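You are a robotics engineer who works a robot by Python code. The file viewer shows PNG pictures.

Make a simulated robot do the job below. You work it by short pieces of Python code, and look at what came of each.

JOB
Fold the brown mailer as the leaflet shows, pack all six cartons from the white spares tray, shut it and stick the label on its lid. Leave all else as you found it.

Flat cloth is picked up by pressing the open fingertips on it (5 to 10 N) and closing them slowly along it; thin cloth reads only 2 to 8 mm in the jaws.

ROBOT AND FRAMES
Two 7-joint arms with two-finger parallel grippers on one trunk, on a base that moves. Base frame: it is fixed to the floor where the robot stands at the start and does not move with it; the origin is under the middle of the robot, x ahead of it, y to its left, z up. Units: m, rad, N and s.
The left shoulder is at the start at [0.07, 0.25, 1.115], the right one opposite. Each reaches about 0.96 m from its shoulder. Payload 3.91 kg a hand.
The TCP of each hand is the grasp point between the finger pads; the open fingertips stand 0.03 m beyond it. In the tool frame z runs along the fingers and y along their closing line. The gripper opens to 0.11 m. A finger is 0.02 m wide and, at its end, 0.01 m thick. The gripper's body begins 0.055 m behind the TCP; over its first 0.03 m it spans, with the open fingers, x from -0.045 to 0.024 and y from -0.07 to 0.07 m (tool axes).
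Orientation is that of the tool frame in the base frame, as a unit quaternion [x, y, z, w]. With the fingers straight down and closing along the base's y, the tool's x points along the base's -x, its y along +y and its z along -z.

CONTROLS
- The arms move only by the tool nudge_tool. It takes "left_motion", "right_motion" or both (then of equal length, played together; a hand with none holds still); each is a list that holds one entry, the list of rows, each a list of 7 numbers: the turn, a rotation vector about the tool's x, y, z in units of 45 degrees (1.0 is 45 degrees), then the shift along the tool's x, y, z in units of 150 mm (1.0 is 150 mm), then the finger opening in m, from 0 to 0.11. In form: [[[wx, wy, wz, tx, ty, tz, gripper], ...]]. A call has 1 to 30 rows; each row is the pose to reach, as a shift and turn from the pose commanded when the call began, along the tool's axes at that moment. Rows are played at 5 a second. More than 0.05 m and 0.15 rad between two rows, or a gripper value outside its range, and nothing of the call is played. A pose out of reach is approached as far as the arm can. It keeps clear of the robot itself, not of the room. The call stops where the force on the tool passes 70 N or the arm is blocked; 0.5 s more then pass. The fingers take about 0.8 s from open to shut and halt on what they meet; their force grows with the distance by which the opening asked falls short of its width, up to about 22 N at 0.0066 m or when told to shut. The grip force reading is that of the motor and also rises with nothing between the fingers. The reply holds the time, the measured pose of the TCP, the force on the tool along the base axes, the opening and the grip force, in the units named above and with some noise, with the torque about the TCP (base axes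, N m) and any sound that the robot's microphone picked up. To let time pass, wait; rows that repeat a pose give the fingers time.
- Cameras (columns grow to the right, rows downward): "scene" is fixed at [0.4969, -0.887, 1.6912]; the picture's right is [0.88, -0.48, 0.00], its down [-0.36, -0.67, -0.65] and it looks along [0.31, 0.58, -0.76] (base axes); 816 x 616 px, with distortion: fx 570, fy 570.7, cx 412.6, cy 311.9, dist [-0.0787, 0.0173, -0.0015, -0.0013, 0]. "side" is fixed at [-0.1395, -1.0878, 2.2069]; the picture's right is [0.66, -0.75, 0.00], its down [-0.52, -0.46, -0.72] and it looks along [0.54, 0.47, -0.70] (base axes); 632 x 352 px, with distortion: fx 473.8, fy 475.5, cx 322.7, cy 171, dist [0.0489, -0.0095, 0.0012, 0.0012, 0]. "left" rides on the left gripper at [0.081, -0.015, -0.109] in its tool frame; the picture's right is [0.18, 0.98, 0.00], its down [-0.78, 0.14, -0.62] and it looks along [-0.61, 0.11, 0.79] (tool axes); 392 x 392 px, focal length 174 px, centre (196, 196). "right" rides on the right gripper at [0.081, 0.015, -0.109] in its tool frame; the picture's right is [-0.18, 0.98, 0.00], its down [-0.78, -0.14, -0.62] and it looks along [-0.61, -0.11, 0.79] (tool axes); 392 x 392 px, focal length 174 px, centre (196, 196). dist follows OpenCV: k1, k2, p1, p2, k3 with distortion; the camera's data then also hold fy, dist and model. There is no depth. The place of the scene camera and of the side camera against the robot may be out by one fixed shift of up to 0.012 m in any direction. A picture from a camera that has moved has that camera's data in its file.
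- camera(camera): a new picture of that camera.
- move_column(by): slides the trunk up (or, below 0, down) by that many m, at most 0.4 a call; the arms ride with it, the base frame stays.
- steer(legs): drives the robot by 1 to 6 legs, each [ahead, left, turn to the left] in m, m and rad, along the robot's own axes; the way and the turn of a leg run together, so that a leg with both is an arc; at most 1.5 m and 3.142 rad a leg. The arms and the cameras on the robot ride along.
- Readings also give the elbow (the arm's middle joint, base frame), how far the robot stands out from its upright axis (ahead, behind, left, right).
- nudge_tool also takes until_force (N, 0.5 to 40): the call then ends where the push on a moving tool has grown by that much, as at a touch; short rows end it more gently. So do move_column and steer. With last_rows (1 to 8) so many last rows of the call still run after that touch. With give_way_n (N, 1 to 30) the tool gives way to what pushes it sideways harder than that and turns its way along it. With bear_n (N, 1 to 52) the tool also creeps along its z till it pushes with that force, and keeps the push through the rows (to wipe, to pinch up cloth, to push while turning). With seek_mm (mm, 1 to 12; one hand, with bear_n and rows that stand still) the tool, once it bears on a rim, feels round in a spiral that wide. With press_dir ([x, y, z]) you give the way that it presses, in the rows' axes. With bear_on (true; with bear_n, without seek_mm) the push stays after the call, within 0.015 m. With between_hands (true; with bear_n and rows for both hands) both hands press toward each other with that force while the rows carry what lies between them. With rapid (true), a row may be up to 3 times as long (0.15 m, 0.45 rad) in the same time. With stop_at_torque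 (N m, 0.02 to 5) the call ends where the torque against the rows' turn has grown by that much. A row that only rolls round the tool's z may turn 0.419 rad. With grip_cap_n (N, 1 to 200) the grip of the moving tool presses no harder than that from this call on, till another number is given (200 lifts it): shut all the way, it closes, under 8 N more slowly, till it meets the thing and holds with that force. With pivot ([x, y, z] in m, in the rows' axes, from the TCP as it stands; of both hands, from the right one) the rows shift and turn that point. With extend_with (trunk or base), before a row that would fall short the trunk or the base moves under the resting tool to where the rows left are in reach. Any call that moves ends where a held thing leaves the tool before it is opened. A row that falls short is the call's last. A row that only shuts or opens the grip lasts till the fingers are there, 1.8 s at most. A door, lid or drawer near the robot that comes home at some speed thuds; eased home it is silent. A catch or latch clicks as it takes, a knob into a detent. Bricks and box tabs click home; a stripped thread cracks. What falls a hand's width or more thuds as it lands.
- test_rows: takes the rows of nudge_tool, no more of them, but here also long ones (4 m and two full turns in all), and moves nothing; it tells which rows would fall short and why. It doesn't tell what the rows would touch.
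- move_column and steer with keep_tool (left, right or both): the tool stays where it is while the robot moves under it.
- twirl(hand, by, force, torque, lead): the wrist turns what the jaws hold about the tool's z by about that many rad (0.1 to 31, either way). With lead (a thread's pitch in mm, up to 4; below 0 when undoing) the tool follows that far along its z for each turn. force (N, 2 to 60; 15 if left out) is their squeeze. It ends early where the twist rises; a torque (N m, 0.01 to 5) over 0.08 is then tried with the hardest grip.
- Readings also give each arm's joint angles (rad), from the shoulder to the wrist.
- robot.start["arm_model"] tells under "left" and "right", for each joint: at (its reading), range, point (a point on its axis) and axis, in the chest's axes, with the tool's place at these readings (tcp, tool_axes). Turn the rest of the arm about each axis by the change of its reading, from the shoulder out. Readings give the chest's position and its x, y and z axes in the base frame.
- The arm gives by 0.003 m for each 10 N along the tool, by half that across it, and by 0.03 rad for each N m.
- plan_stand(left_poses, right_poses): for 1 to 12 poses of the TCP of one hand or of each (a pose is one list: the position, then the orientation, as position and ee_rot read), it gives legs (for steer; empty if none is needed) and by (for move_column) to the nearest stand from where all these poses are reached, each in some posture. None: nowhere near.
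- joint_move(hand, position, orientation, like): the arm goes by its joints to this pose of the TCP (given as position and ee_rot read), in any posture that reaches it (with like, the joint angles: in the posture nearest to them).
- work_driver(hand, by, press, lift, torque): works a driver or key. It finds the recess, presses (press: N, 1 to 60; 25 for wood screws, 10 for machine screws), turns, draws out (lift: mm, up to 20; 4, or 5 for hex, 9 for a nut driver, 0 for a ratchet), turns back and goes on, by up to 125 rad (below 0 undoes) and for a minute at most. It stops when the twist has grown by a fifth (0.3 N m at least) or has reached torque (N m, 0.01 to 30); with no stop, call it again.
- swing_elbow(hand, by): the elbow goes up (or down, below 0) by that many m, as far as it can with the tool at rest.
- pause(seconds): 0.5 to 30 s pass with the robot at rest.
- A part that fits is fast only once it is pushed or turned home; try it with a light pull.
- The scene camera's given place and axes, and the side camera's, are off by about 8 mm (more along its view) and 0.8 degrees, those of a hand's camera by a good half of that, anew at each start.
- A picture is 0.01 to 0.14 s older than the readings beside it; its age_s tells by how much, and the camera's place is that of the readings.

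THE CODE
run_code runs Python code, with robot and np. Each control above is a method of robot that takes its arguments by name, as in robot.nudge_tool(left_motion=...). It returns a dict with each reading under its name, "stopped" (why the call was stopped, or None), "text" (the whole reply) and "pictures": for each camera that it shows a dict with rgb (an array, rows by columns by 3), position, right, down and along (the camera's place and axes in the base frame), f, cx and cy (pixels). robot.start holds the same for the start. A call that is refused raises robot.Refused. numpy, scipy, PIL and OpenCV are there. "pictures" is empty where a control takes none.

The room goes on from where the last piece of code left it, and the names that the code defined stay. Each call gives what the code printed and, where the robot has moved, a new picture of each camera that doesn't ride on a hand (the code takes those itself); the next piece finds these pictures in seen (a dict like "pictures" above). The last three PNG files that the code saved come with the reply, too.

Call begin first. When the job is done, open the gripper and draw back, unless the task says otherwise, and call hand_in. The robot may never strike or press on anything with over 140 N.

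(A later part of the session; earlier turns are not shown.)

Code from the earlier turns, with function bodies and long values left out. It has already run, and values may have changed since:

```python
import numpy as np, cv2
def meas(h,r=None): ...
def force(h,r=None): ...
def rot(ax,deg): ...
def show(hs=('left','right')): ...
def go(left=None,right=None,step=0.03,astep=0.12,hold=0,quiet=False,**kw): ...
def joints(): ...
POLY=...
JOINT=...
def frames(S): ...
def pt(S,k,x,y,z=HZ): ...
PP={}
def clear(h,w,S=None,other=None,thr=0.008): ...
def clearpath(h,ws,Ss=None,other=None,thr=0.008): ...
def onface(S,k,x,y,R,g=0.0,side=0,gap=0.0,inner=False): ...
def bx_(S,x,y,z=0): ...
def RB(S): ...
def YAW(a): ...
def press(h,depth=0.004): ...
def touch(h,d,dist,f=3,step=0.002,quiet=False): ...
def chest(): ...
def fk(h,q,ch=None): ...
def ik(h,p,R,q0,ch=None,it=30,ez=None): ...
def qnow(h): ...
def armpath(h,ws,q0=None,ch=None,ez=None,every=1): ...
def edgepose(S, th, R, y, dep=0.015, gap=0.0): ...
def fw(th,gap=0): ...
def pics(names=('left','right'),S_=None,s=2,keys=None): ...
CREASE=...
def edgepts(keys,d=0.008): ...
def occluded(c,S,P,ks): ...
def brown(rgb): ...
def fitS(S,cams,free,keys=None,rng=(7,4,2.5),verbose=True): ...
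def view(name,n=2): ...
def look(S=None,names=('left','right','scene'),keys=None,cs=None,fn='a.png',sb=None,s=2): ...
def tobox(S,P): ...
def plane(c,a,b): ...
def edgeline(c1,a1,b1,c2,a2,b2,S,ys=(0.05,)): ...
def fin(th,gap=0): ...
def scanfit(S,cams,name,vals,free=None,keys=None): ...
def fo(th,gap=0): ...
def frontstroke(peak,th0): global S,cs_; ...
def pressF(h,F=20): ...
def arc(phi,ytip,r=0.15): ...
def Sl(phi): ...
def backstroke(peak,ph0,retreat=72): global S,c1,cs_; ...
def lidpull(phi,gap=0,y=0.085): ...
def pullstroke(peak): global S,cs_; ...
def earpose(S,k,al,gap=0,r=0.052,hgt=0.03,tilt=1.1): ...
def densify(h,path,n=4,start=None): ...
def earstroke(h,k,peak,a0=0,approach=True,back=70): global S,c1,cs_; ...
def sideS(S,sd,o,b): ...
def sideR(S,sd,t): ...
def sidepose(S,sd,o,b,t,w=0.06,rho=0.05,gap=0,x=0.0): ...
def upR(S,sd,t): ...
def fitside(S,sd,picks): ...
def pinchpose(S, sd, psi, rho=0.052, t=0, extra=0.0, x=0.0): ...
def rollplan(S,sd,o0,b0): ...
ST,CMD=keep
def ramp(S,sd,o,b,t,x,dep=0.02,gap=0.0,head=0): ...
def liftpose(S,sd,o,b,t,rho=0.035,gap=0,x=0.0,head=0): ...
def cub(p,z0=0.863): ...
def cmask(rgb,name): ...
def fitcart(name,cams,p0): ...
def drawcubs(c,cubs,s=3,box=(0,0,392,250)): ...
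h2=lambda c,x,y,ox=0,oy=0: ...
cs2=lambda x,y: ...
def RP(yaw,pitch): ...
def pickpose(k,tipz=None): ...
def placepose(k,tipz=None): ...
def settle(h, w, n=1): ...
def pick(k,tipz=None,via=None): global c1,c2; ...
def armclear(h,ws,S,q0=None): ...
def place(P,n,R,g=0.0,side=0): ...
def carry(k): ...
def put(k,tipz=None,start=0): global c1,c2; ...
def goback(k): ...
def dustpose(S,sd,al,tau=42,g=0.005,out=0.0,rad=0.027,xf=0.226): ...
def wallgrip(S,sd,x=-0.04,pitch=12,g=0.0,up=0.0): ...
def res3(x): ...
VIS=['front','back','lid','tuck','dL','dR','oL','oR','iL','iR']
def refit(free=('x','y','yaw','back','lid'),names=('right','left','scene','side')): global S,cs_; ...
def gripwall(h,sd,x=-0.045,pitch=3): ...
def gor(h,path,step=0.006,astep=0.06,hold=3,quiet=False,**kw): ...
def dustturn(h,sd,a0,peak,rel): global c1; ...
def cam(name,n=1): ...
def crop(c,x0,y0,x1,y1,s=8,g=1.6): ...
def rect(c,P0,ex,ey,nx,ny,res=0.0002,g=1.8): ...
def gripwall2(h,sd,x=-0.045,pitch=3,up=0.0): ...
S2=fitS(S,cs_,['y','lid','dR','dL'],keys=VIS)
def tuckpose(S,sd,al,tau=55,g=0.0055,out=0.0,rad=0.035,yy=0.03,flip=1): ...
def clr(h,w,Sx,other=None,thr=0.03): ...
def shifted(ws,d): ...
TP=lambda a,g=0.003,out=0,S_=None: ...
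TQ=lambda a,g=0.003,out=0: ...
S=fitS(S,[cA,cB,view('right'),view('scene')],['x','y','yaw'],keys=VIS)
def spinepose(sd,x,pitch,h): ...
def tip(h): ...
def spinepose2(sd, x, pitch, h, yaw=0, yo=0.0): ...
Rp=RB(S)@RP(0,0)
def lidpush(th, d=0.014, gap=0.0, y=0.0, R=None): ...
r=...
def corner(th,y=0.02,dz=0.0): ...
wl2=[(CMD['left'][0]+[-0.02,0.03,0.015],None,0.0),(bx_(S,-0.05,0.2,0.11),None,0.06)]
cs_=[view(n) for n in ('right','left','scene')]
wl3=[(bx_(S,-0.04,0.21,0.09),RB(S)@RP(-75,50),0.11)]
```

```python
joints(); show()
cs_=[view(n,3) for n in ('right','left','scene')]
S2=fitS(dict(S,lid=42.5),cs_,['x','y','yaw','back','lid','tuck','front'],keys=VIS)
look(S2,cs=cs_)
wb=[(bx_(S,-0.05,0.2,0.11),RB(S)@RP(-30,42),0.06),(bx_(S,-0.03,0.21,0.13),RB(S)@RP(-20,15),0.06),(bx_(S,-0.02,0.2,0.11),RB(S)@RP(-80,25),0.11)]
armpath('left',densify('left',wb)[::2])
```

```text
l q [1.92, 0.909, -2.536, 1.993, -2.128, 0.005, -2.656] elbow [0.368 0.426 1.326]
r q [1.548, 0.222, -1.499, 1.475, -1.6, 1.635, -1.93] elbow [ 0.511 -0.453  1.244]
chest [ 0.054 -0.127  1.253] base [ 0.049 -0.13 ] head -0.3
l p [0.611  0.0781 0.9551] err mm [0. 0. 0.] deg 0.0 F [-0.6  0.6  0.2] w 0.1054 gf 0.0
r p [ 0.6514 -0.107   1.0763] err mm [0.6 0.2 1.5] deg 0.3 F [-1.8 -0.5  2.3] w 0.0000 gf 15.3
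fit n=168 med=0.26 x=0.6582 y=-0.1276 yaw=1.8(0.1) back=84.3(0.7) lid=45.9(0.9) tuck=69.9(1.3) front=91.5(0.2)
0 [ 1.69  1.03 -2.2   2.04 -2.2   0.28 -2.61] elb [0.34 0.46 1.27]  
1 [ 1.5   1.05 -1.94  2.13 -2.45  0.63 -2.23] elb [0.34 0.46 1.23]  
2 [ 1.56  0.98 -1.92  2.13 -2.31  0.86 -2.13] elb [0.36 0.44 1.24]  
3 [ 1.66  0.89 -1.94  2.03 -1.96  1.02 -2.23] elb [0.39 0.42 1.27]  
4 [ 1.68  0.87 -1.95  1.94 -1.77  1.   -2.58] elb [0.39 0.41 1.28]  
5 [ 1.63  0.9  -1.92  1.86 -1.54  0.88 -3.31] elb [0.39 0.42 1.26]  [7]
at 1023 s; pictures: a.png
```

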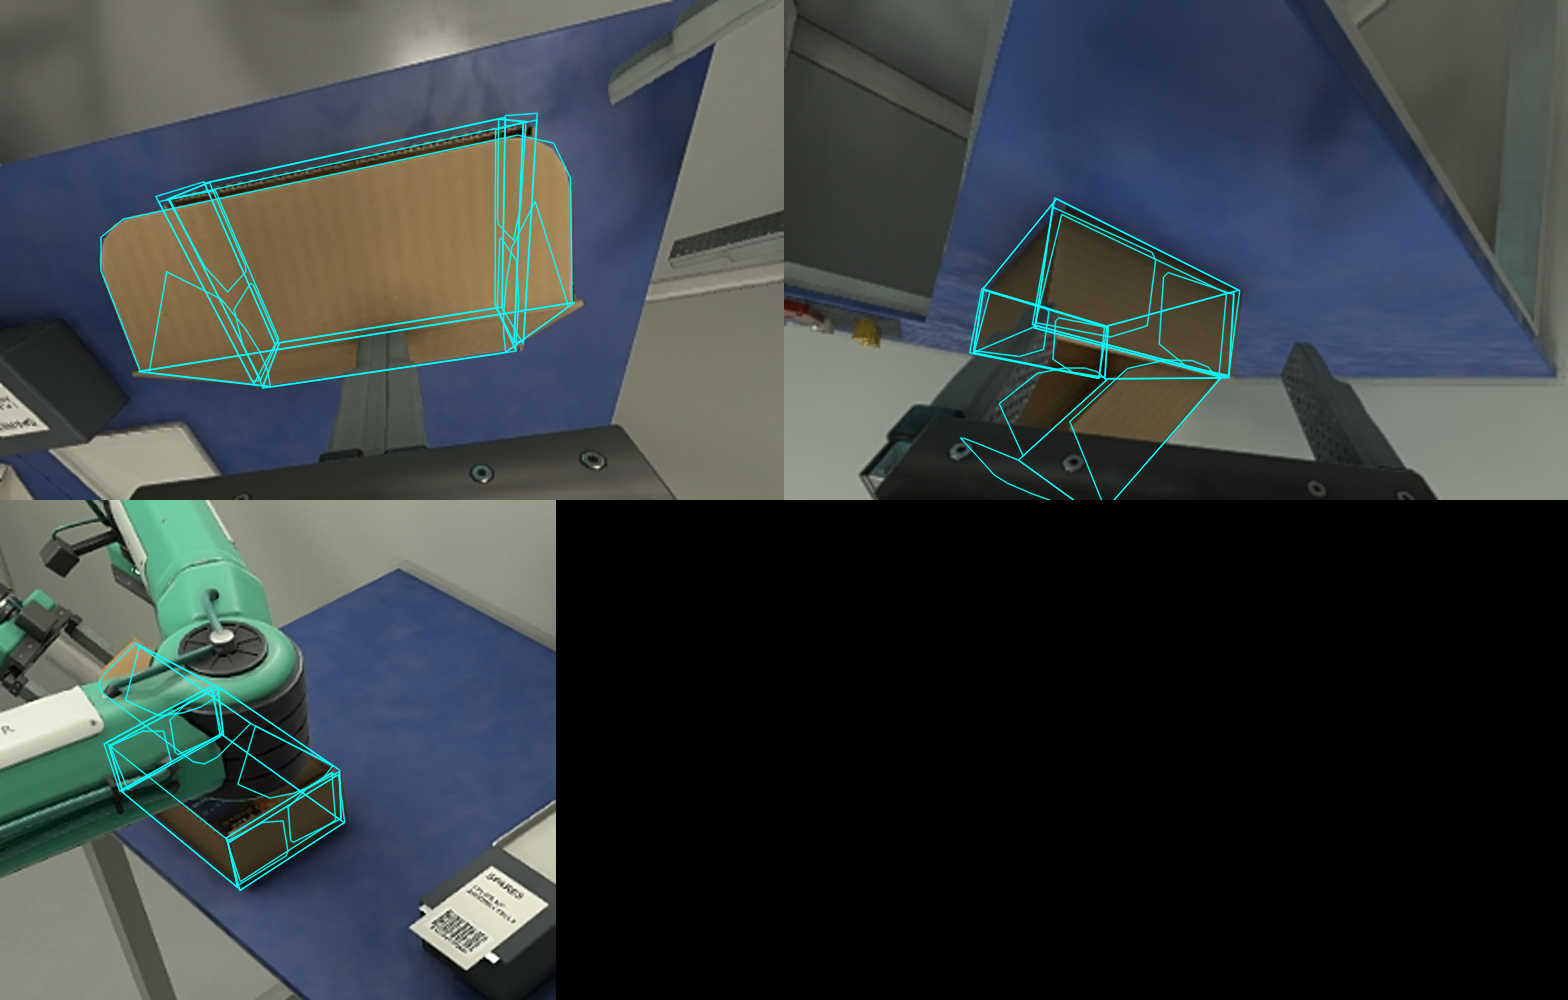

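```python
wb=wb[:2]+[(bx_(S,-0.02,0.21,0.13),RB(S)@RP(-35,15),0.11)]
clearpath('left',wb,S,CMD['right'],0.015)
go(left=wb,hold=2); joints()
sh=-RB(S)[:,0]*0.005
cr=lambda t,dz=0: (corner(t,0.02,dz)[0]+sh,Rp,0.0)
r=go(right=[cr(t) for t in (42,46,50,54)],step=0.004,hold=3)
if not r['stopped'] and np.linalg.norm(force('right'))<6:
    r=go(right=[cr(t) for t in (58,62)],step=0.004,hold=3)
S['lid']=62
cs_=[view(n,3) for n in ('right','left','scene','side')]
S2=fitS(S,cs_,['x','y','yaw','lid','tuck'],keys=VIS)
look(S2,cs=cs_[:3])
```

```text
left clear: 
l p [0.6358 0.0815 0.9889] err mm [ 0.9 -0.9 -1.1] deg 0.3 F [ 0.2 -0.4 -0.2] w 0.1100 gf 0.1
l q [1.726, 0.848, -1.967, 1.918, -1.709, 1.045, -2.602] elbow [0.399 0.406 1.285]
r q [1.555, 0.222, -1.494, 1.475, -1.593, 1.641, -1.93] elbow [ 0.506 -0.451  1.244]
chest [ 0.054 -0.127  1.248] base [ 0.049 -0.13 ] head -0.3
r p [ 0.6232 -0.1088  1.0547] err mm [ 0.6 -0.6  2.6] deg 0.1 F [-0.  -0.9  2.2] w 0.0000 gf 15.0
r p [ 0.6121 -0.1103  1.0371] err mm [ 0.9 -1.7  1.3] deg 0.1 F [-1.6  0.6  1.8] w 0.0000 gf 15.6
fit n=174 med=0.44 x=0.6635 y=-0.1281 yaw=1.0(0.2) lid=62.8(0.2) tuck=63.7(0.7)
at 1031 s; pictures: scene, side, a.png
```

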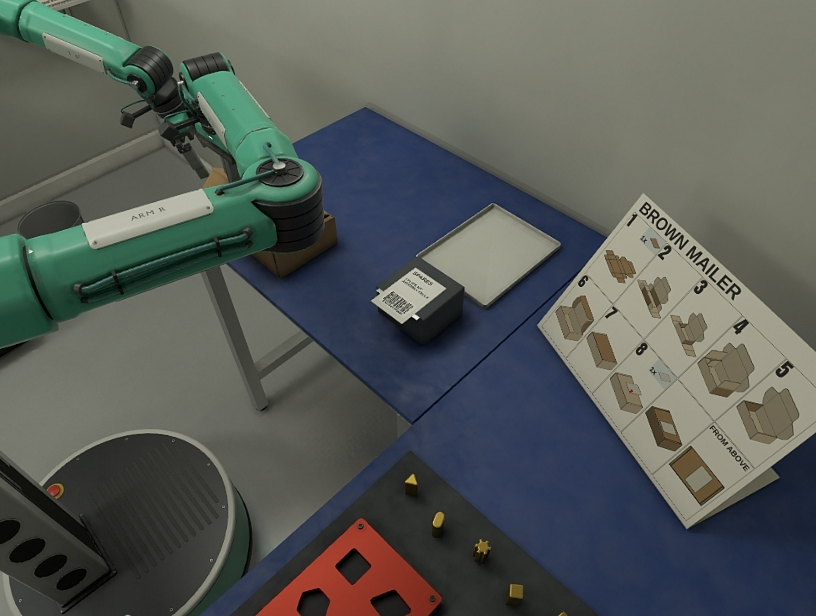

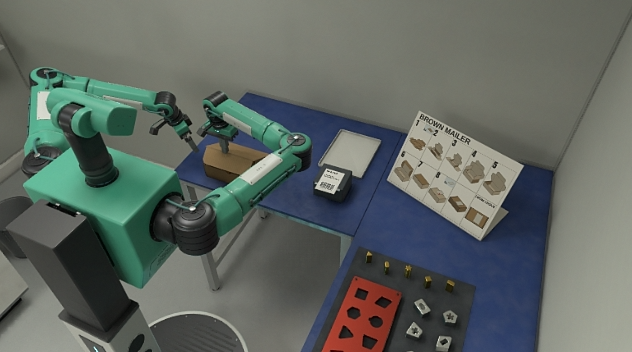

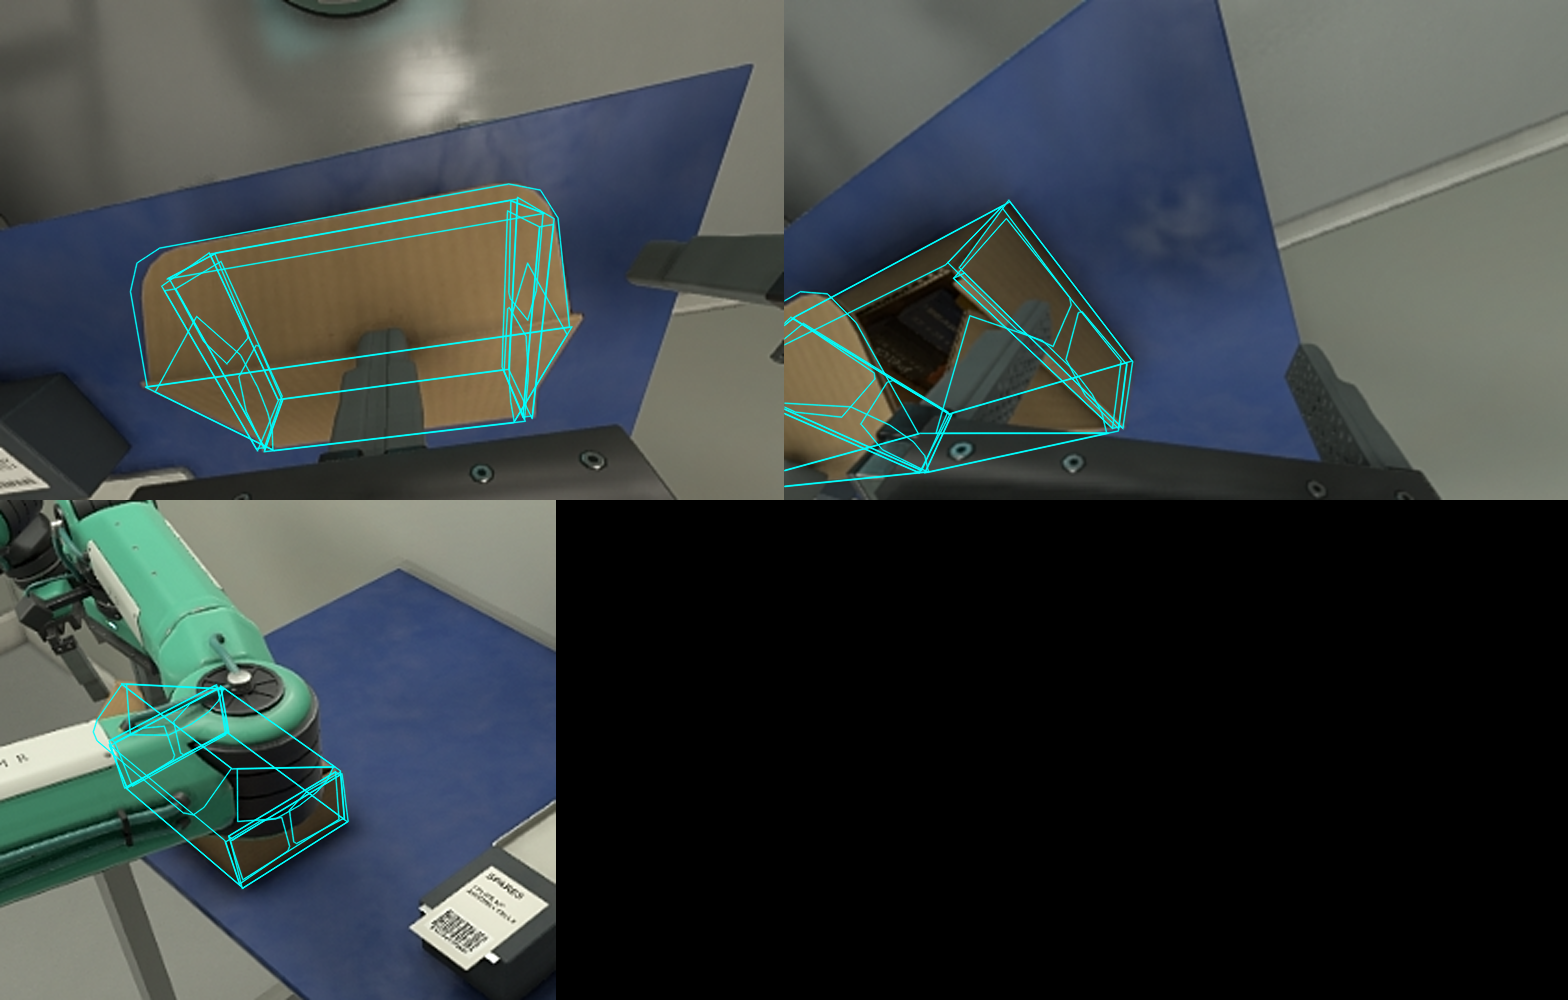

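```python
go(right=[cr(52),cr(42),cr(40,0.03)],step=0.008,hold=2)
S['lid']=44
wr=[(bx_(S,-0.04,-0.10,0.245),RB(S)@YAW(-45),0.11),(bx_(S,-0.03,-0.16,0.20),RB(S)@YAW(-90),0.11)]
clearpath('right',wr,S,CMD['left'],0.02)
go(right=wr,hold=3)
cs_=[view(n,3) for n in ('right','left','scene','side')]
S2=fitS(S,cs_,['x','y','yaw','lid','tuck'],keys=VIS)
look(S2,cs=cs_[:3])
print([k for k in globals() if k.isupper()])
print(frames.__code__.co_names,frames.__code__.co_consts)
```

```text
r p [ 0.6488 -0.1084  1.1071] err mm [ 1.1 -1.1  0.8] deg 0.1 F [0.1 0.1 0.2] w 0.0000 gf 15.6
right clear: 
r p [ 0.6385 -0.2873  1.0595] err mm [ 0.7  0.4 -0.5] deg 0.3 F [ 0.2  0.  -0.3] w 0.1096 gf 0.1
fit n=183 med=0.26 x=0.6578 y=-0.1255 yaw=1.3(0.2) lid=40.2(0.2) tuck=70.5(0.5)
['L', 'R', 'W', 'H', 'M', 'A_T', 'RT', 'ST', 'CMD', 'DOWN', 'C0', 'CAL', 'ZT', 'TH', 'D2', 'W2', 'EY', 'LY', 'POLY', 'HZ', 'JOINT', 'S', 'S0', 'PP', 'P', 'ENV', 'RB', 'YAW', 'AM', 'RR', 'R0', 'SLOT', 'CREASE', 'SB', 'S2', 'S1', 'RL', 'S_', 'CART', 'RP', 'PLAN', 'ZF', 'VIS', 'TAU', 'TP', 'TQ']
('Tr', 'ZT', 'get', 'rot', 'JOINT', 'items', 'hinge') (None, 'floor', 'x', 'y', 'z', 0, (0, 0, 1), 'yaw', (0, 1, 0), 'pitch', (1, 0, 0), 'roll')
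at 1039 s; pictures: scene, side, a.png
```

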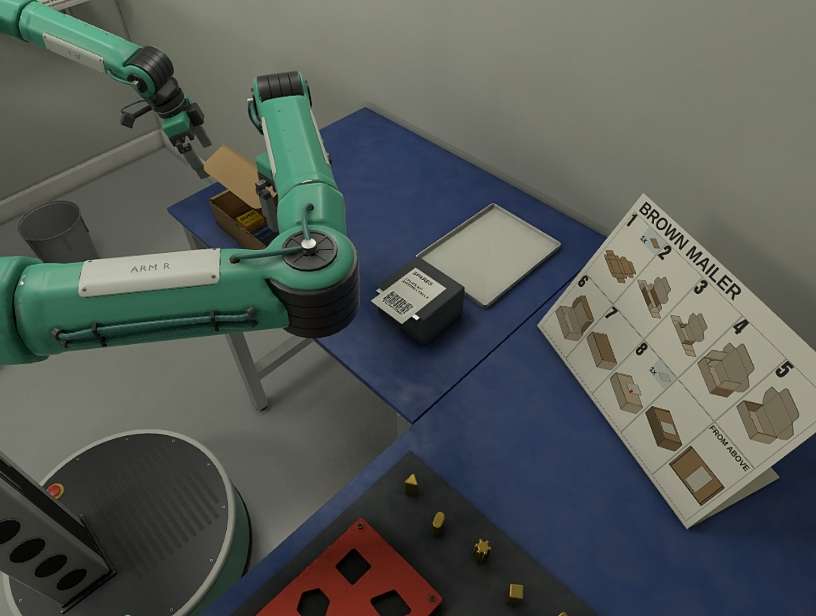

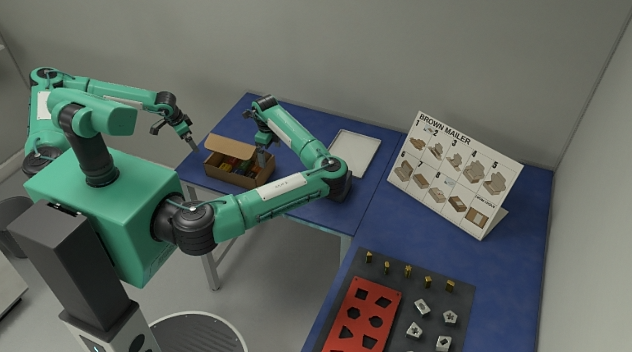

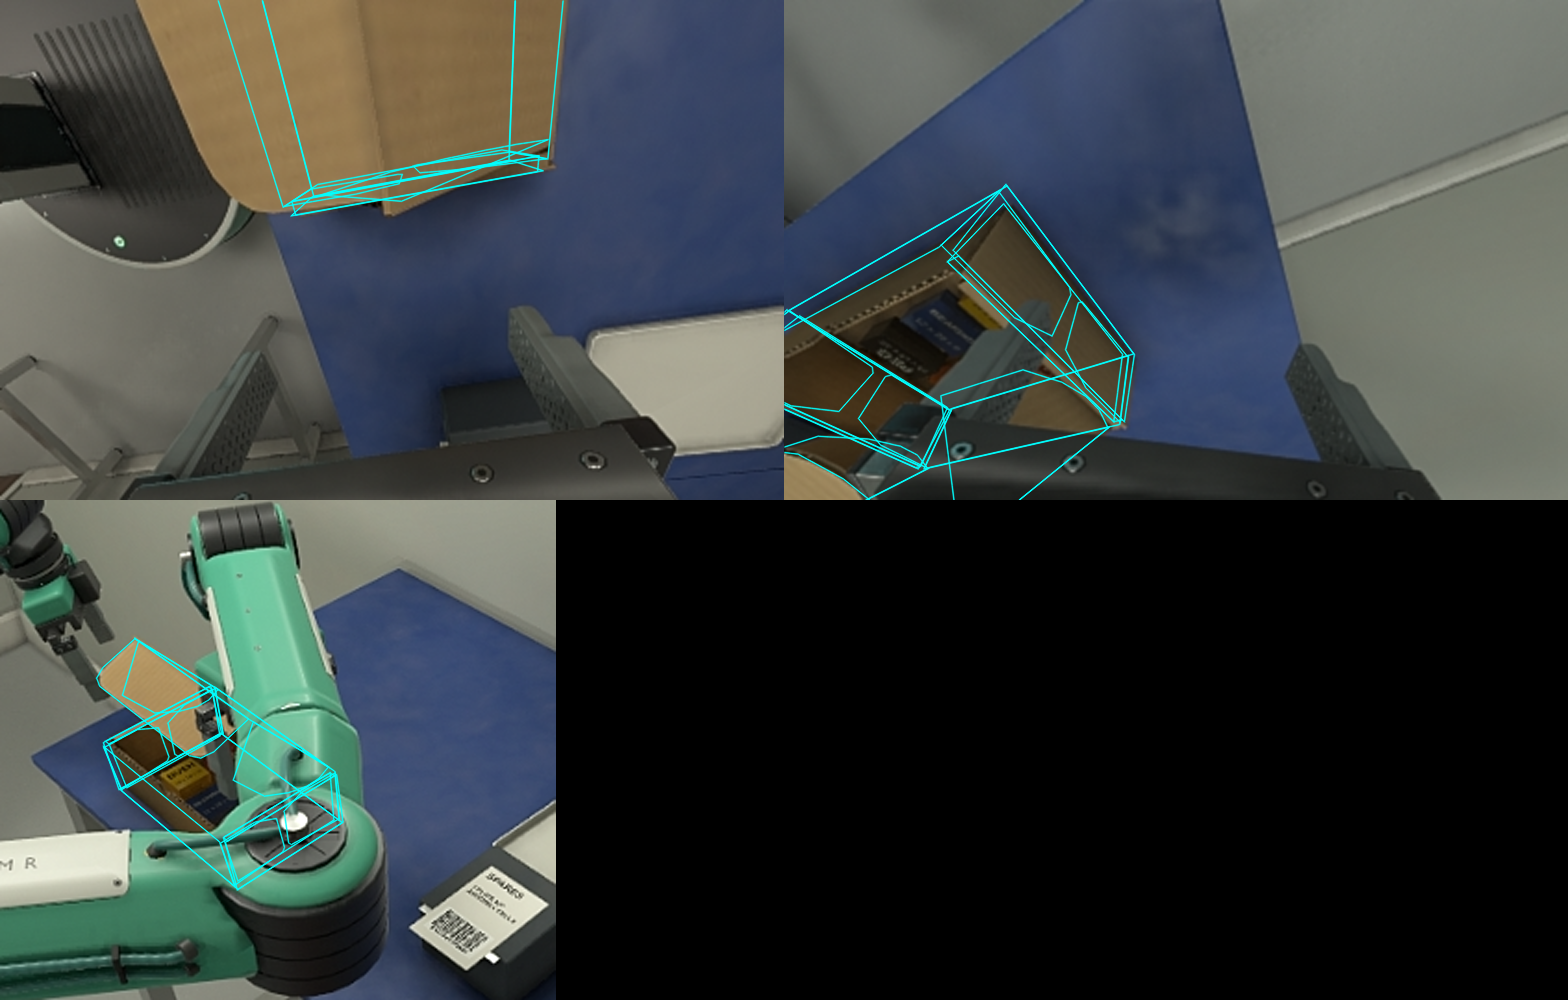

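```python
print(JOINT['tuck'],JOINT['lid'],JOINT['back'],JOINT['front'],JOINT['dL'])
print(type(CREASE), CREASE if not isinstance(CREASE,dict) else {k:CREASE[k] for k in list(CREASE)[:3]})
cR0=cs_[0]; cL0=cs_[1]
wr=[(bx_(S,-0.06,-0.20,0.21),RB(S)@YAW(-45),0.11),(bx_(S,-0.02,-0.22,0.16),RB(S)@RP(15,25),0.11)]
clearpath('right',wr,S,CMD['left'],0.02); armpath('right',wr)
wl=[(bx_(S,-0.0,0.23,0.17),RB(S)@RP(-20,22),0.11)]
clearpath('left',wl,S,wr[-1],0.02); armpath('left',wl)
```

```text
('lid', (0.2875, 0, 0.0015), (0, -1, 0)) ('back', (0.1445, 0, 0.0015), (0, -1, 0)) ('floor', (0.074, 0, 0.0015), (0, -1, 0)) ('floor', (-0.074, 0, 0.0015), (0, 1, 0)) ('lid', (0, 0.103, 0.0015), (1, 0, 0))
<class 'set'> {('sL', 3), ('sR', 0), ('oL', 0), ('iR', 0), ('sR', 3), ('oR', 2), ('floor', 1), ('lid', 2), ('dL', 6), ('back', 2), ('oR', 0), ('sL', 1), ('dR', 6), ('sR', 1), ('floor', 2), ('lid', 0), ('feL', 5), ('lid', 3), ('back', 3), ('sL', 2), ('front', 3), ('back', 0), ('front', 0), ('sR', 2), ('floor', 0), ('oL', 2), ('beR', 5), ('floor', 3), ('lid', 1), ('tuck', 0), ('iL', 0), ('back', 1), ('beL', 5), ('sL', 0), ('front', 1), ('feR', 5)}
right clear: 
0 [ 1.52  0.76 -1.47  1.85 -1.59  1.64 -1.32] elb [ 0.42 -0.64  1.23]  
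1 [ 1.44  0.9  -1.56  1.96 -2.    1.21 -2.31] elb [ 0.37 -0.68  1.21]  
left clear: 
0 [ 1.78  0.9  -1.94  1.94 -1.81  1.05 -2.33] elb [0.38 0.42 1.29]
at 1039 s; pictures: none, as the robot has not moved
```

```python
go(right=wr,hold=2); go(left=wl,hold=3)
cs_=[view(n,4) for n in ('right','left','scene')]
S.update(x=0.6625,y=-0.1272,yaw=1.7,lid=41,tuck=71)
import copy
POLY0=copy.deepcopy(POLY); JOINT0=dict(JOINT); PP0={k:v.copy() for k,v in PP.items()}
def setL(dl,dt=0.0):
    global XC
    XC=0.2875+dl
    JOINT['tuck']=('lid',(XC,0,0.0015),(0,-1,0))
    POLY['lid']=[(0.1445,-0.1045),(0.1445,0.1045),(XC,0.1045),(XC,-0.1045)]
    e=0.353+dl+dt
    POLY['tuck']=[(XC,-0.0995),(XC,0.0995),(e-0.022,0.0985),(e-0.008,0.093),(e,0.078),(e,-0.078),(e-0.008,-0.093),(e-0.022,-0.0985)]
    PP['tuck']=PP0['tuck']+np.array([dl+dt*0,0,0,0])
setL(0.004)
look(S,cs=cs_,s=2)
```

```text
r p [ 0.6507 -0.3479  1.0206] err mm [ 0.8 -0.5  0.6] deg 0.5 F [ 0.1  0.3 -0.2] w 0.1096 gf 0.1
l p [0.654  0.1023 1.0298] err mm [-0.2 -0.8 -0.2] deg 0.6 F [0. 0. 0.] w 0.1100 gf 0.0
at 1045 s; pictures: scene, side, a.png
```

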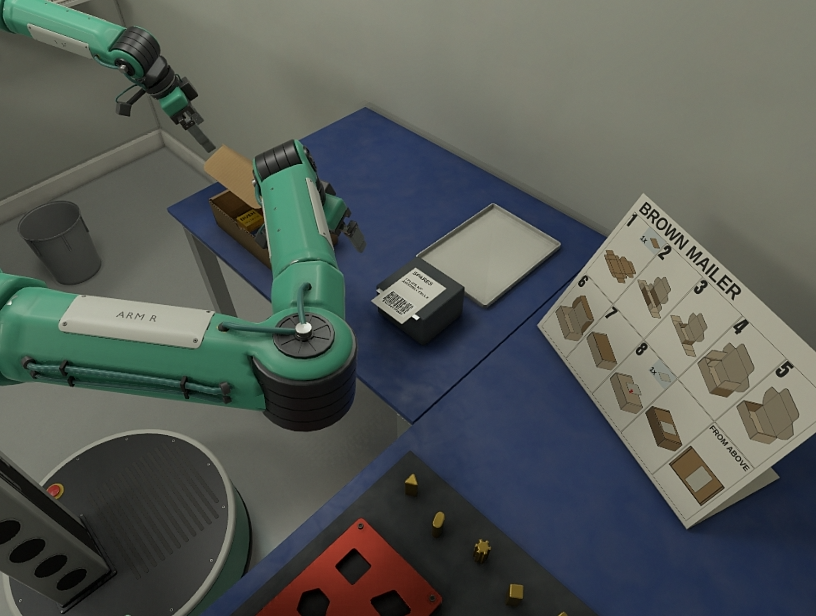

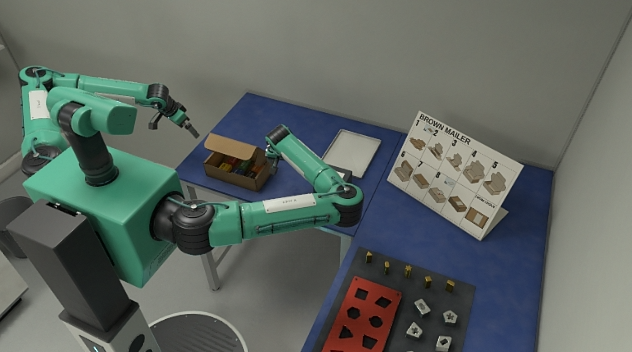

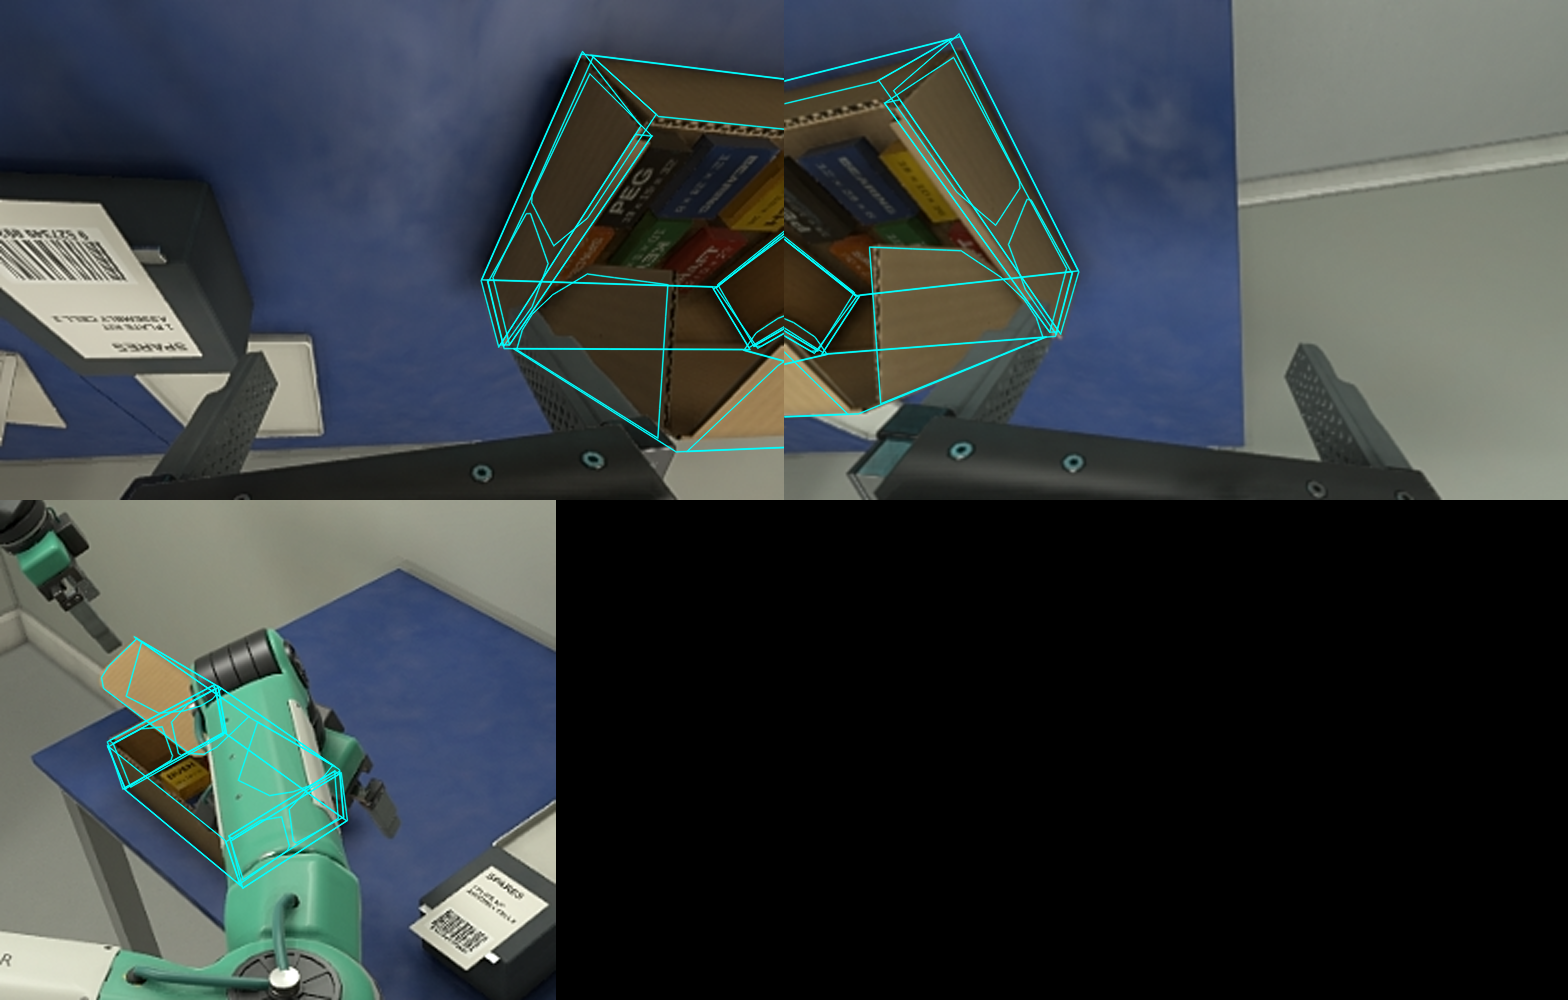

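```python
S=fitS(dict(S,x=0.664,front=88),cs_,['x','y','yaw','lid','tuck'],keys=VIS)
def cpinch(th,be,g=0.055,s1=0.042,lift=0.0,y=0.0,S_=None):
    Sx=dict(S_ or S,lid=th,tuck=be)
    P1=pt(Sx,'tuck',XC+s1,y,0.0)
    from scipy.optimize import brentq
    d=brentq(lambda d: np.linalg.norm(pt(Sx,'lid',XC-d,y,0.0)-P1)-g,0,0.13)
    P2=pt(Sx,'lid',XC-d,y,0.0); ey=(P2-P1)/np.linalg.norm(P2-P1); ex=RB(Sx)[:,1]; ez=np.cross(ex,ey)
    R=np.column_stack([ex,ey,ez])
    return ((P1+P2)/2-ez*(0.03+lift),R,g)
def backstop(gap=0.0,z=0.048,tilt=8):
    R=RB(S)@rot('y',tilt)[:3,:3]@YAW(180) if False else RB(S)@RP(180,tilt)
    P=bx_(S,0.0755+z*0.04+gap,0.0,z)
    return (P+R[:,0]*0.01-R[:,2]*0.03,R,0.1)
b0=backstop(0.012); print(np.round(b0[1],2),np.round(cpinch(60,100)[1],2))
wl=[(bx_(S,0.06,0.2,0.2),RB(S)@YAW(60),0.1),(bx_(S,0.12,0.13,0.2),RB(S)@YAW(150),0.1),(b0[0]+[0.02,0,0.10],b0[1],0.1),b0]
clearpath('left',wl,S,CMD['right'],0.015); armpath('left',wl+[backstop(-0.004)]); print(armclear('left',wl,S))
bs=backstop(0)
seq=[(41,71),(50,75),(58,85),(60,105),(66,105),(73,103)]
armpath('right',[cpinch(41,71,lift=0.05)]+[cpinch(*q) for q in seq])
for q in seq:
    w=cpinch(*q); print(q,'phi',round(np.degrees(np.arcsin(w[1][2,1])),1),np.round(tobox(S,pt(dict(S,lid=q[0],tuck=q[1]),'tuck',0.357,0,0)),4),clr('right',w,dict(S,lid=q[0],tuck=q[1]),bs,0.02))
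```

```text
fit n=145 med=0.43 x=0.6636 y=-0.1250 yaw=0.9(0.1) lid=42.4(0.2) tuck=65.5(1.2)
[[ 0.99  0.02 -0.14]
 [ 0.02 -1.   -0.  ]
 [-0.14  0.   -0.99]] [[-0.02  0.94  0.33]
 [ 1.    0.01  0.01]
 [ 0.    0.33 -0.94]]
left clear: f+/back 12@3, f-/back 12@3, F+/back 13@3, F-/back 13@3, f+/lid 14@3, f-/lid 14@3, F+/lid 13@3, F-/lid 13@3
0 [ 1.75  0.61 -1.85  1.45 -1.41  1.41 -1.26] elb [0.46 0.33 1.31]  
1 [ 1.74  0.36 -1.91  1.13 -1.31  1.39  0.23] elb [0.5  0.24 1.31]  
2 [ 1.65 -0.   -1.91  0.72 -1.17  1.52  0.7 ] elb [0.52 0.1  1.28]  
3 [ 1.53  0.02 -1.95  0.78 -1.22  1.38  0.74] elb [0.52 0.1  1.23]  
4 [ 1.55  0.06 -1.96  0.89 -1.23  1.35  0.8 ] elb [0.52 0.12 1.23]  
(np.float64(0.07), 3)
0 [ 1.49  0.23 -1.33  1.47 -1.61  1.81 -0.36] elb [ 0.51 -0.46  1.22]  
1 [ 1.42  0.24 -1.37  1.49 -1.67  1.75 -0.37] elb [ 0.5  -0.46  1.2 ]  
2 [ 1.4   0.29 -1.42  1.67 -1.83  1.66 -0.25] elb [ 0.5  -0.48  1.19]  
3 [ 1.38  0.32 -1.49  1.81 -2.04  1.59 -0.14] elb [ 0.49 -0.49  1.18]  
4 [ 1.37  0.32 -1.5   1.78 -2.07  1.57 -0.15] elb [ 0.49 -0.49  1.18]  
5 [ 1.36  0.33 -1.55  1.84 -2.2   1.54 -0.08] elb [ 0.49 -0.49  1.17]  
6 [ 1.34  0.34 -1.62  1.91 -2.37  1.53  0.01] elb [ 0.49 -0.5   1.16]  
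(41, 71) phi -3.7 [-0.0767 -0.      0.1665] {'f+/lid': 0, 'F+/lid': 17, 'f+/tuck': 14, 'f-/tuck': 1, 'F+/tuck': 17}
(50, 75) phi 6.8 [-0.0874  0.      0.1373] {'f+/lid': 1, 'F+/lid': 16, 'f+/tuck': 15, 'f-/tuck': 1, 'F+/tuck': 17}
(58, 85) phi 17.3 [-0.0869  0.      0.1056] {'f+/lid': 1, 'F+/lid': 16, 'f+/tuck': 18, 'f-/tuck': 1, 'F+/tuck': 18}
(60, 105) phi 18.0 [-0.068  -0.      0.0889] {'f+/lid': 1, 'F+/lid': 16, 'f-/tuck': 1, 'F-/tuck': 15}
(66, 105) phi 24.0 [-0.069   0.      0.0736] {'f-/front': 20, 'f+/lid': 1, 'F+/lid': 16, 'f-/tuck': 1, 'F-/tuck': 15}
(73, 103) phi 31.5 [-0.0704  0.      0.0561] {'f-/front': 1, 'f+/lid': 0, 'F+/lid': 16, 'f-/tuck': 1, 'F-/tuck': 16}
at 1045 s; pictures: none, as the robot has not moved
```

```python
S.update(x=0.6635,y=-0.1272,yaw=1.5,lid=41.5,tuck=71)
b0=backstop(0.012)
wl=[(bx_(S,0.06,0.2,0.2),RB(S)@YAW(60),0.1),(bx_(S,0.12,0.13,0.2),RB(S)@YAW(150),0.1),(b0[0]+[0.02,0,0.10],b0[1],0.1)]
go(left=wl,hold=2,quiet=True)
cb0=view('left',3)
go(left=[b0],step=0.012,until_force=3,hold=3)
cb1=view('left',3)
S2=fitS(S,[cb0,cb1,view('right'),view('scene')],['x','y','yaw','lid'],keys=VIS)
look(S,cs=[cb0,cb1])
```

```text
l p [ 0.7648 -0.1245  0.9357] err mm [-2.1  0.  -0.6] deg 0.5 F [-0.1  0.  -0.1] w 0.0999 gf 0.0
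fit n=114 med=0.32 x=0.6656 y=-0.1232 yaw=0.6(0.1) lid=42.4(0.2)
at 1058 s; pictures: scene, side, a.png
```

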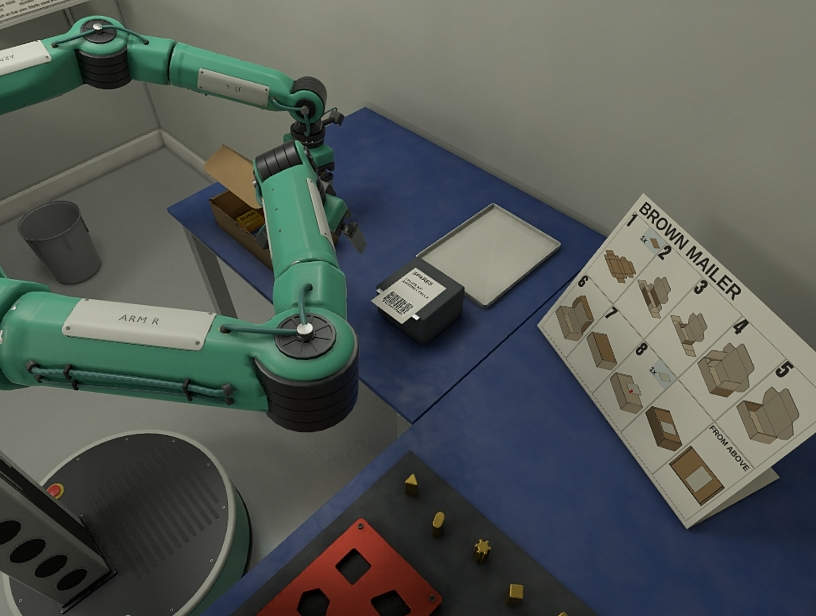

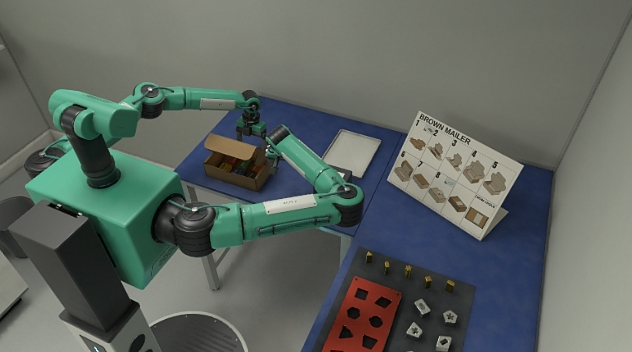

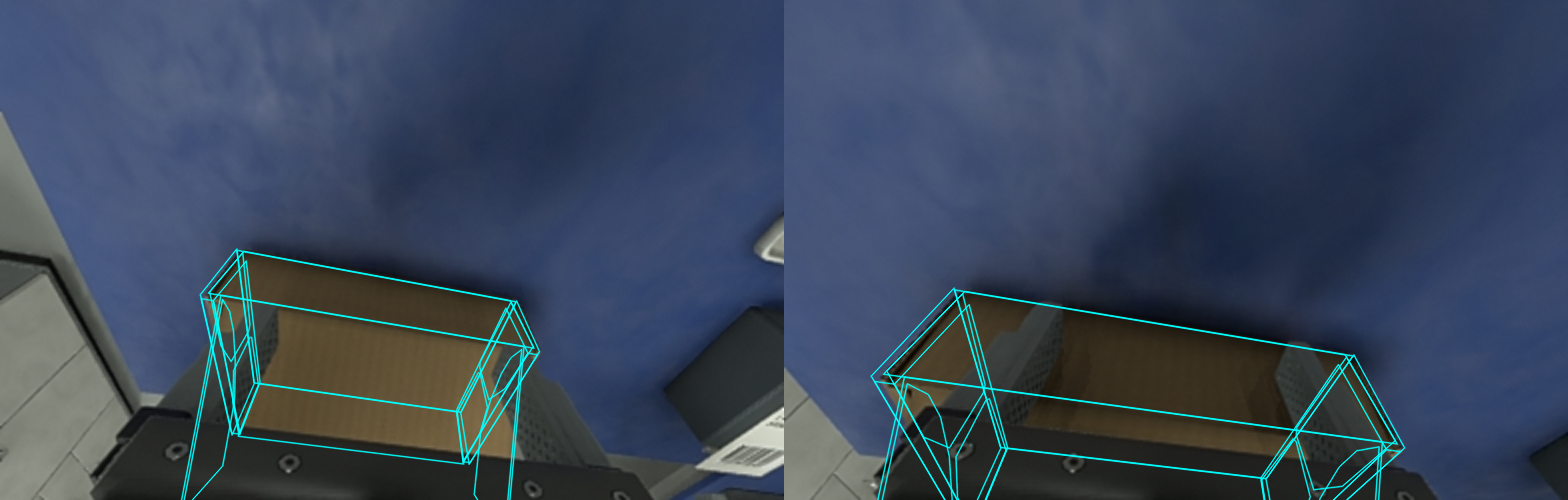

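```python
import cv2
def gray(c): return cv2.cvtColor(c['rgb'].astype(np.uint8),cv2.COLOR_RGB2GRAY).astype(np.float32)
ref=view('right',3); g0=gray(ref)
def shift(c,box=(315,50,388,130)):
    x0,y0,x1,y1=box
    s,_=cv2.phaseCorrelate(g0[y0:y1,x0:x1].copy(),gray(c)[y0:y1,x0:x1].copy(),cv2.createHanningWindow((x1-x0,y1-y0),cv2.CV_32F)); return np.round(s,2)
for gap in (0.006,0.004,0.002,0.0,-0.002,-0.004):
    go(left=[backstop(gap)],step=0.002,hold=3,quiet=True)
    c=view('right',3); s_=shift(c)
    p,R=meas('left')[:2]
    print(gap,s_,np.round(tobox(S,p+R[:,2]*0.03-R[:,0]*0.01),4),np.round(force('left'),1))
    if np.linalg.norm(s_)>1.2: break
```

```text
0.006 [0.51 0.01] [0.0831 0.0003 0.0469] [-0.  -0.1  0.2]
0.004 [ 0.48 -0.01] [ 0.0803 -0.001   0.0468] [-0.2 -0.1  0.1]
0.002 [0.49 0.03] [0.0789 0.0013 0.0475] [ 0.2 -0.2 -0.1]
0.0 [0.55 0.01] [ 0.0782 -0.0003  0.0469] [-0.   0.   0.6]
-0.002 [ 0.71 -0.28] [0.0748 0.001  0.0473] [0.7 0.1 0.1]
-0.004 [ 1.8  -1.77] [ 0.0733 -0.0005  0.0465] [ 0.6  0.3 -0.2]
at 1063 s; pictures: scene, side
```

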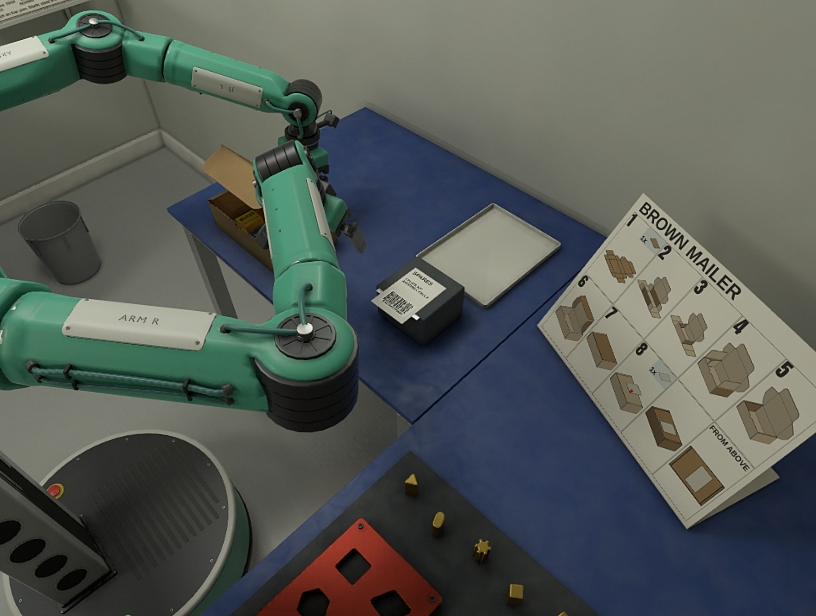

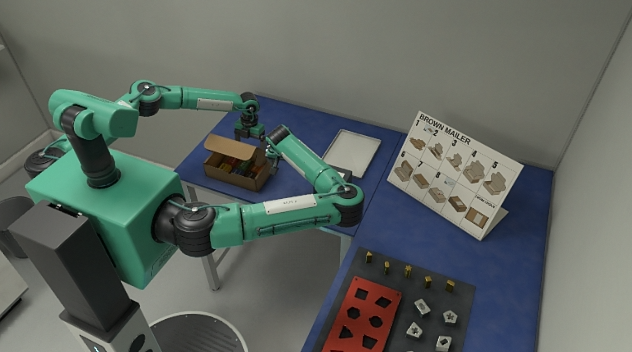

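```python
S['x']=0.661
w=cpinch(41.5,71,lift=0.02)
wr=[(bx_(S,-0.05,-0.2,0.26),RB(S)@YAW(-30),0.055),(bx_(S,-0.04,-0.08,0.27),RB(S)@YAW(-90),0.055),cpinch(41.5,71,lift=0.045),w]
clearpath('right',wr,S,CMD['left'],0.02); print(armclear('right',wr,S))
go(right=wr,hold=3)
cs_=[view(n,3) for n in ('right','scene','side')]
look(S,cs=cs_[:2])
```

```text
right clear: f+/lid 13@3, f+/tuck 15@3, f-/tuck 18@3
(np.float64(0.169), 3)
  >> ['right hand out of reach, approached as far as the arm can: row 21 (row 21: the arm would meet the other arm; short by 0.019 m and 0.0 rad)']
r p [ 0.6382 -0.1283  1.1006] err mm [0. 0. 0.] deg 0.0 F [-0.4  0.5 -0.2] w 0.0544 gf 0.0
Traceback (most recent call last):
  File "code137", line 5, in <module>
    go(right=wr,hold=3)
    ~~^^^^^^^^^^^^^^^^^
RuntimeError: fell short
at 1068 s; pictures: scene, side
```

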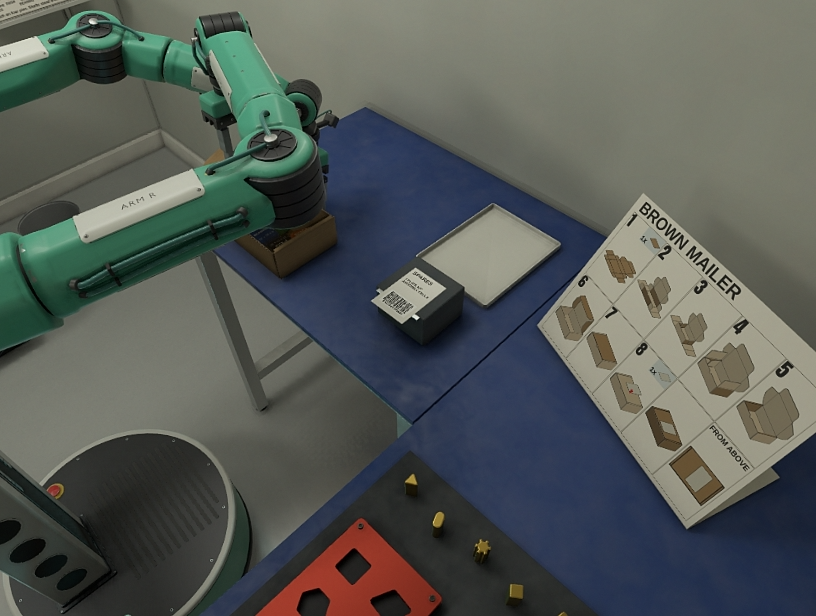

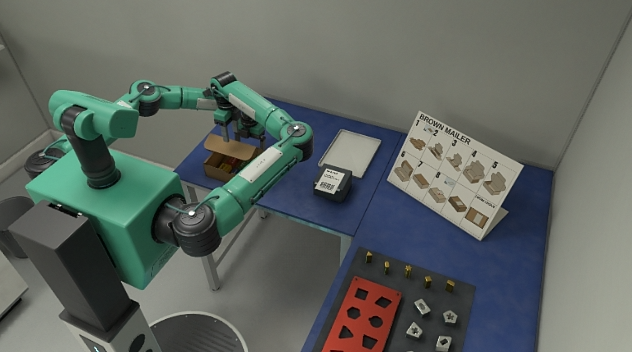

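```python
def handpts(h,w):
    sg=1 if h=='right' else -1
    B=[(-0.045,0.024,-0.06,0.06,-0.11,-0.055),(0.04,0.107,sg*0.015-0.025,sg*0.015+0.025,-0.145,-0.10),(-0.04,0.04,-0.04,0.04,-0.16,-0.1),(-0.01,0.01,-0.04,0.04,-0.055,0.03),(-0.05,0.05,-0.05,0.05,-0.235,-0.15)]
    P=[]
    for b in B:
        P+= [(x,y,z) for x in np.linspace(b[0],b[1],3) for y in np.linspace(b[2],b[3],3) for z in np.linspace(b[4],b[5],3)]
    return np.array(P)@w[1].T+w[0]
def segd(P,a,b):
    t=np.clip((P-a)@(b-a)/((b-a)@(b-a)),0,1); return np.linalg.norm(P-(a+t[:,None]*(b-a)),axis=1),t
def armarm(wl,wr,ql=None,qr=None):
    ql,el,pl=ik('left',wl[0],wl[1],qnow('left') if ql is None else ql); qr,er,pr=ik('right',wr[0],wr[1],qnow('right') if qr is None else qr)
    d,t=segd(handpts('right',wr),pl[3],pl[5]); a=(d-(0.065-0.015*t)).min()
    d,t=segd(handpts('left',wl),pr[3],pr[5]); b=(d-(0.065-0.015*t)).min()
    A,Bq=handpts('left',wl),handpts('right',wr); c=np.linalg.norm(A[:,None]-Bq[None],axis=2).min()
    return round(a,3),round(b,3),round(c,3)
print('now',armarm(CMD['left'],CMD['right']))
def backstop2(gap=0.0,roll=45,tilt=8,g=0.05,y=0.0,z=0.04,yawf=180):
    R=RB(S)@rot('x',-roll)[:3,:3]@RP(yawf,tilt)
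    P=bx_(S,0.0758+gap,y,z)
    return (P+R[:,0]*0.01-R[:,2]*0.03,R,g)
for roll,tilt,g in ((35,8,0.05),(45,8,0.04),(55,10,0.03),(45,20,0.04)):
    b=backstop2(0,roll,tilt,g)
    print(roll,tilt,np.round(b[1][:,2],2)); armpath('left',[b]); print(clr('left',b,S,None,0.02))
    print([armarm(b,w) for w in (cpinch(41.5,71,lift=0.03),cpinch(41.5,71),cpinch(50,75),cpinch(60,105))])
```

```text
now (np.float64(-0.031), np.float64(0.093), np.float64(0.032))
Traceback (most recent call last):
  File "code138", line 22, in <module>
    b=backstop2(0,roll,tilt,g)
  File "code138", line 18, in backstop2
    R=RB(S)@rot('x',-roll)[:3,:3]@RP(yawf,tilt)
            ~~~^^^^^^^^^^^
ValueError: could not convert string to float: 'x'
at 1068 s; pictures: none, as the robot has not moved
```

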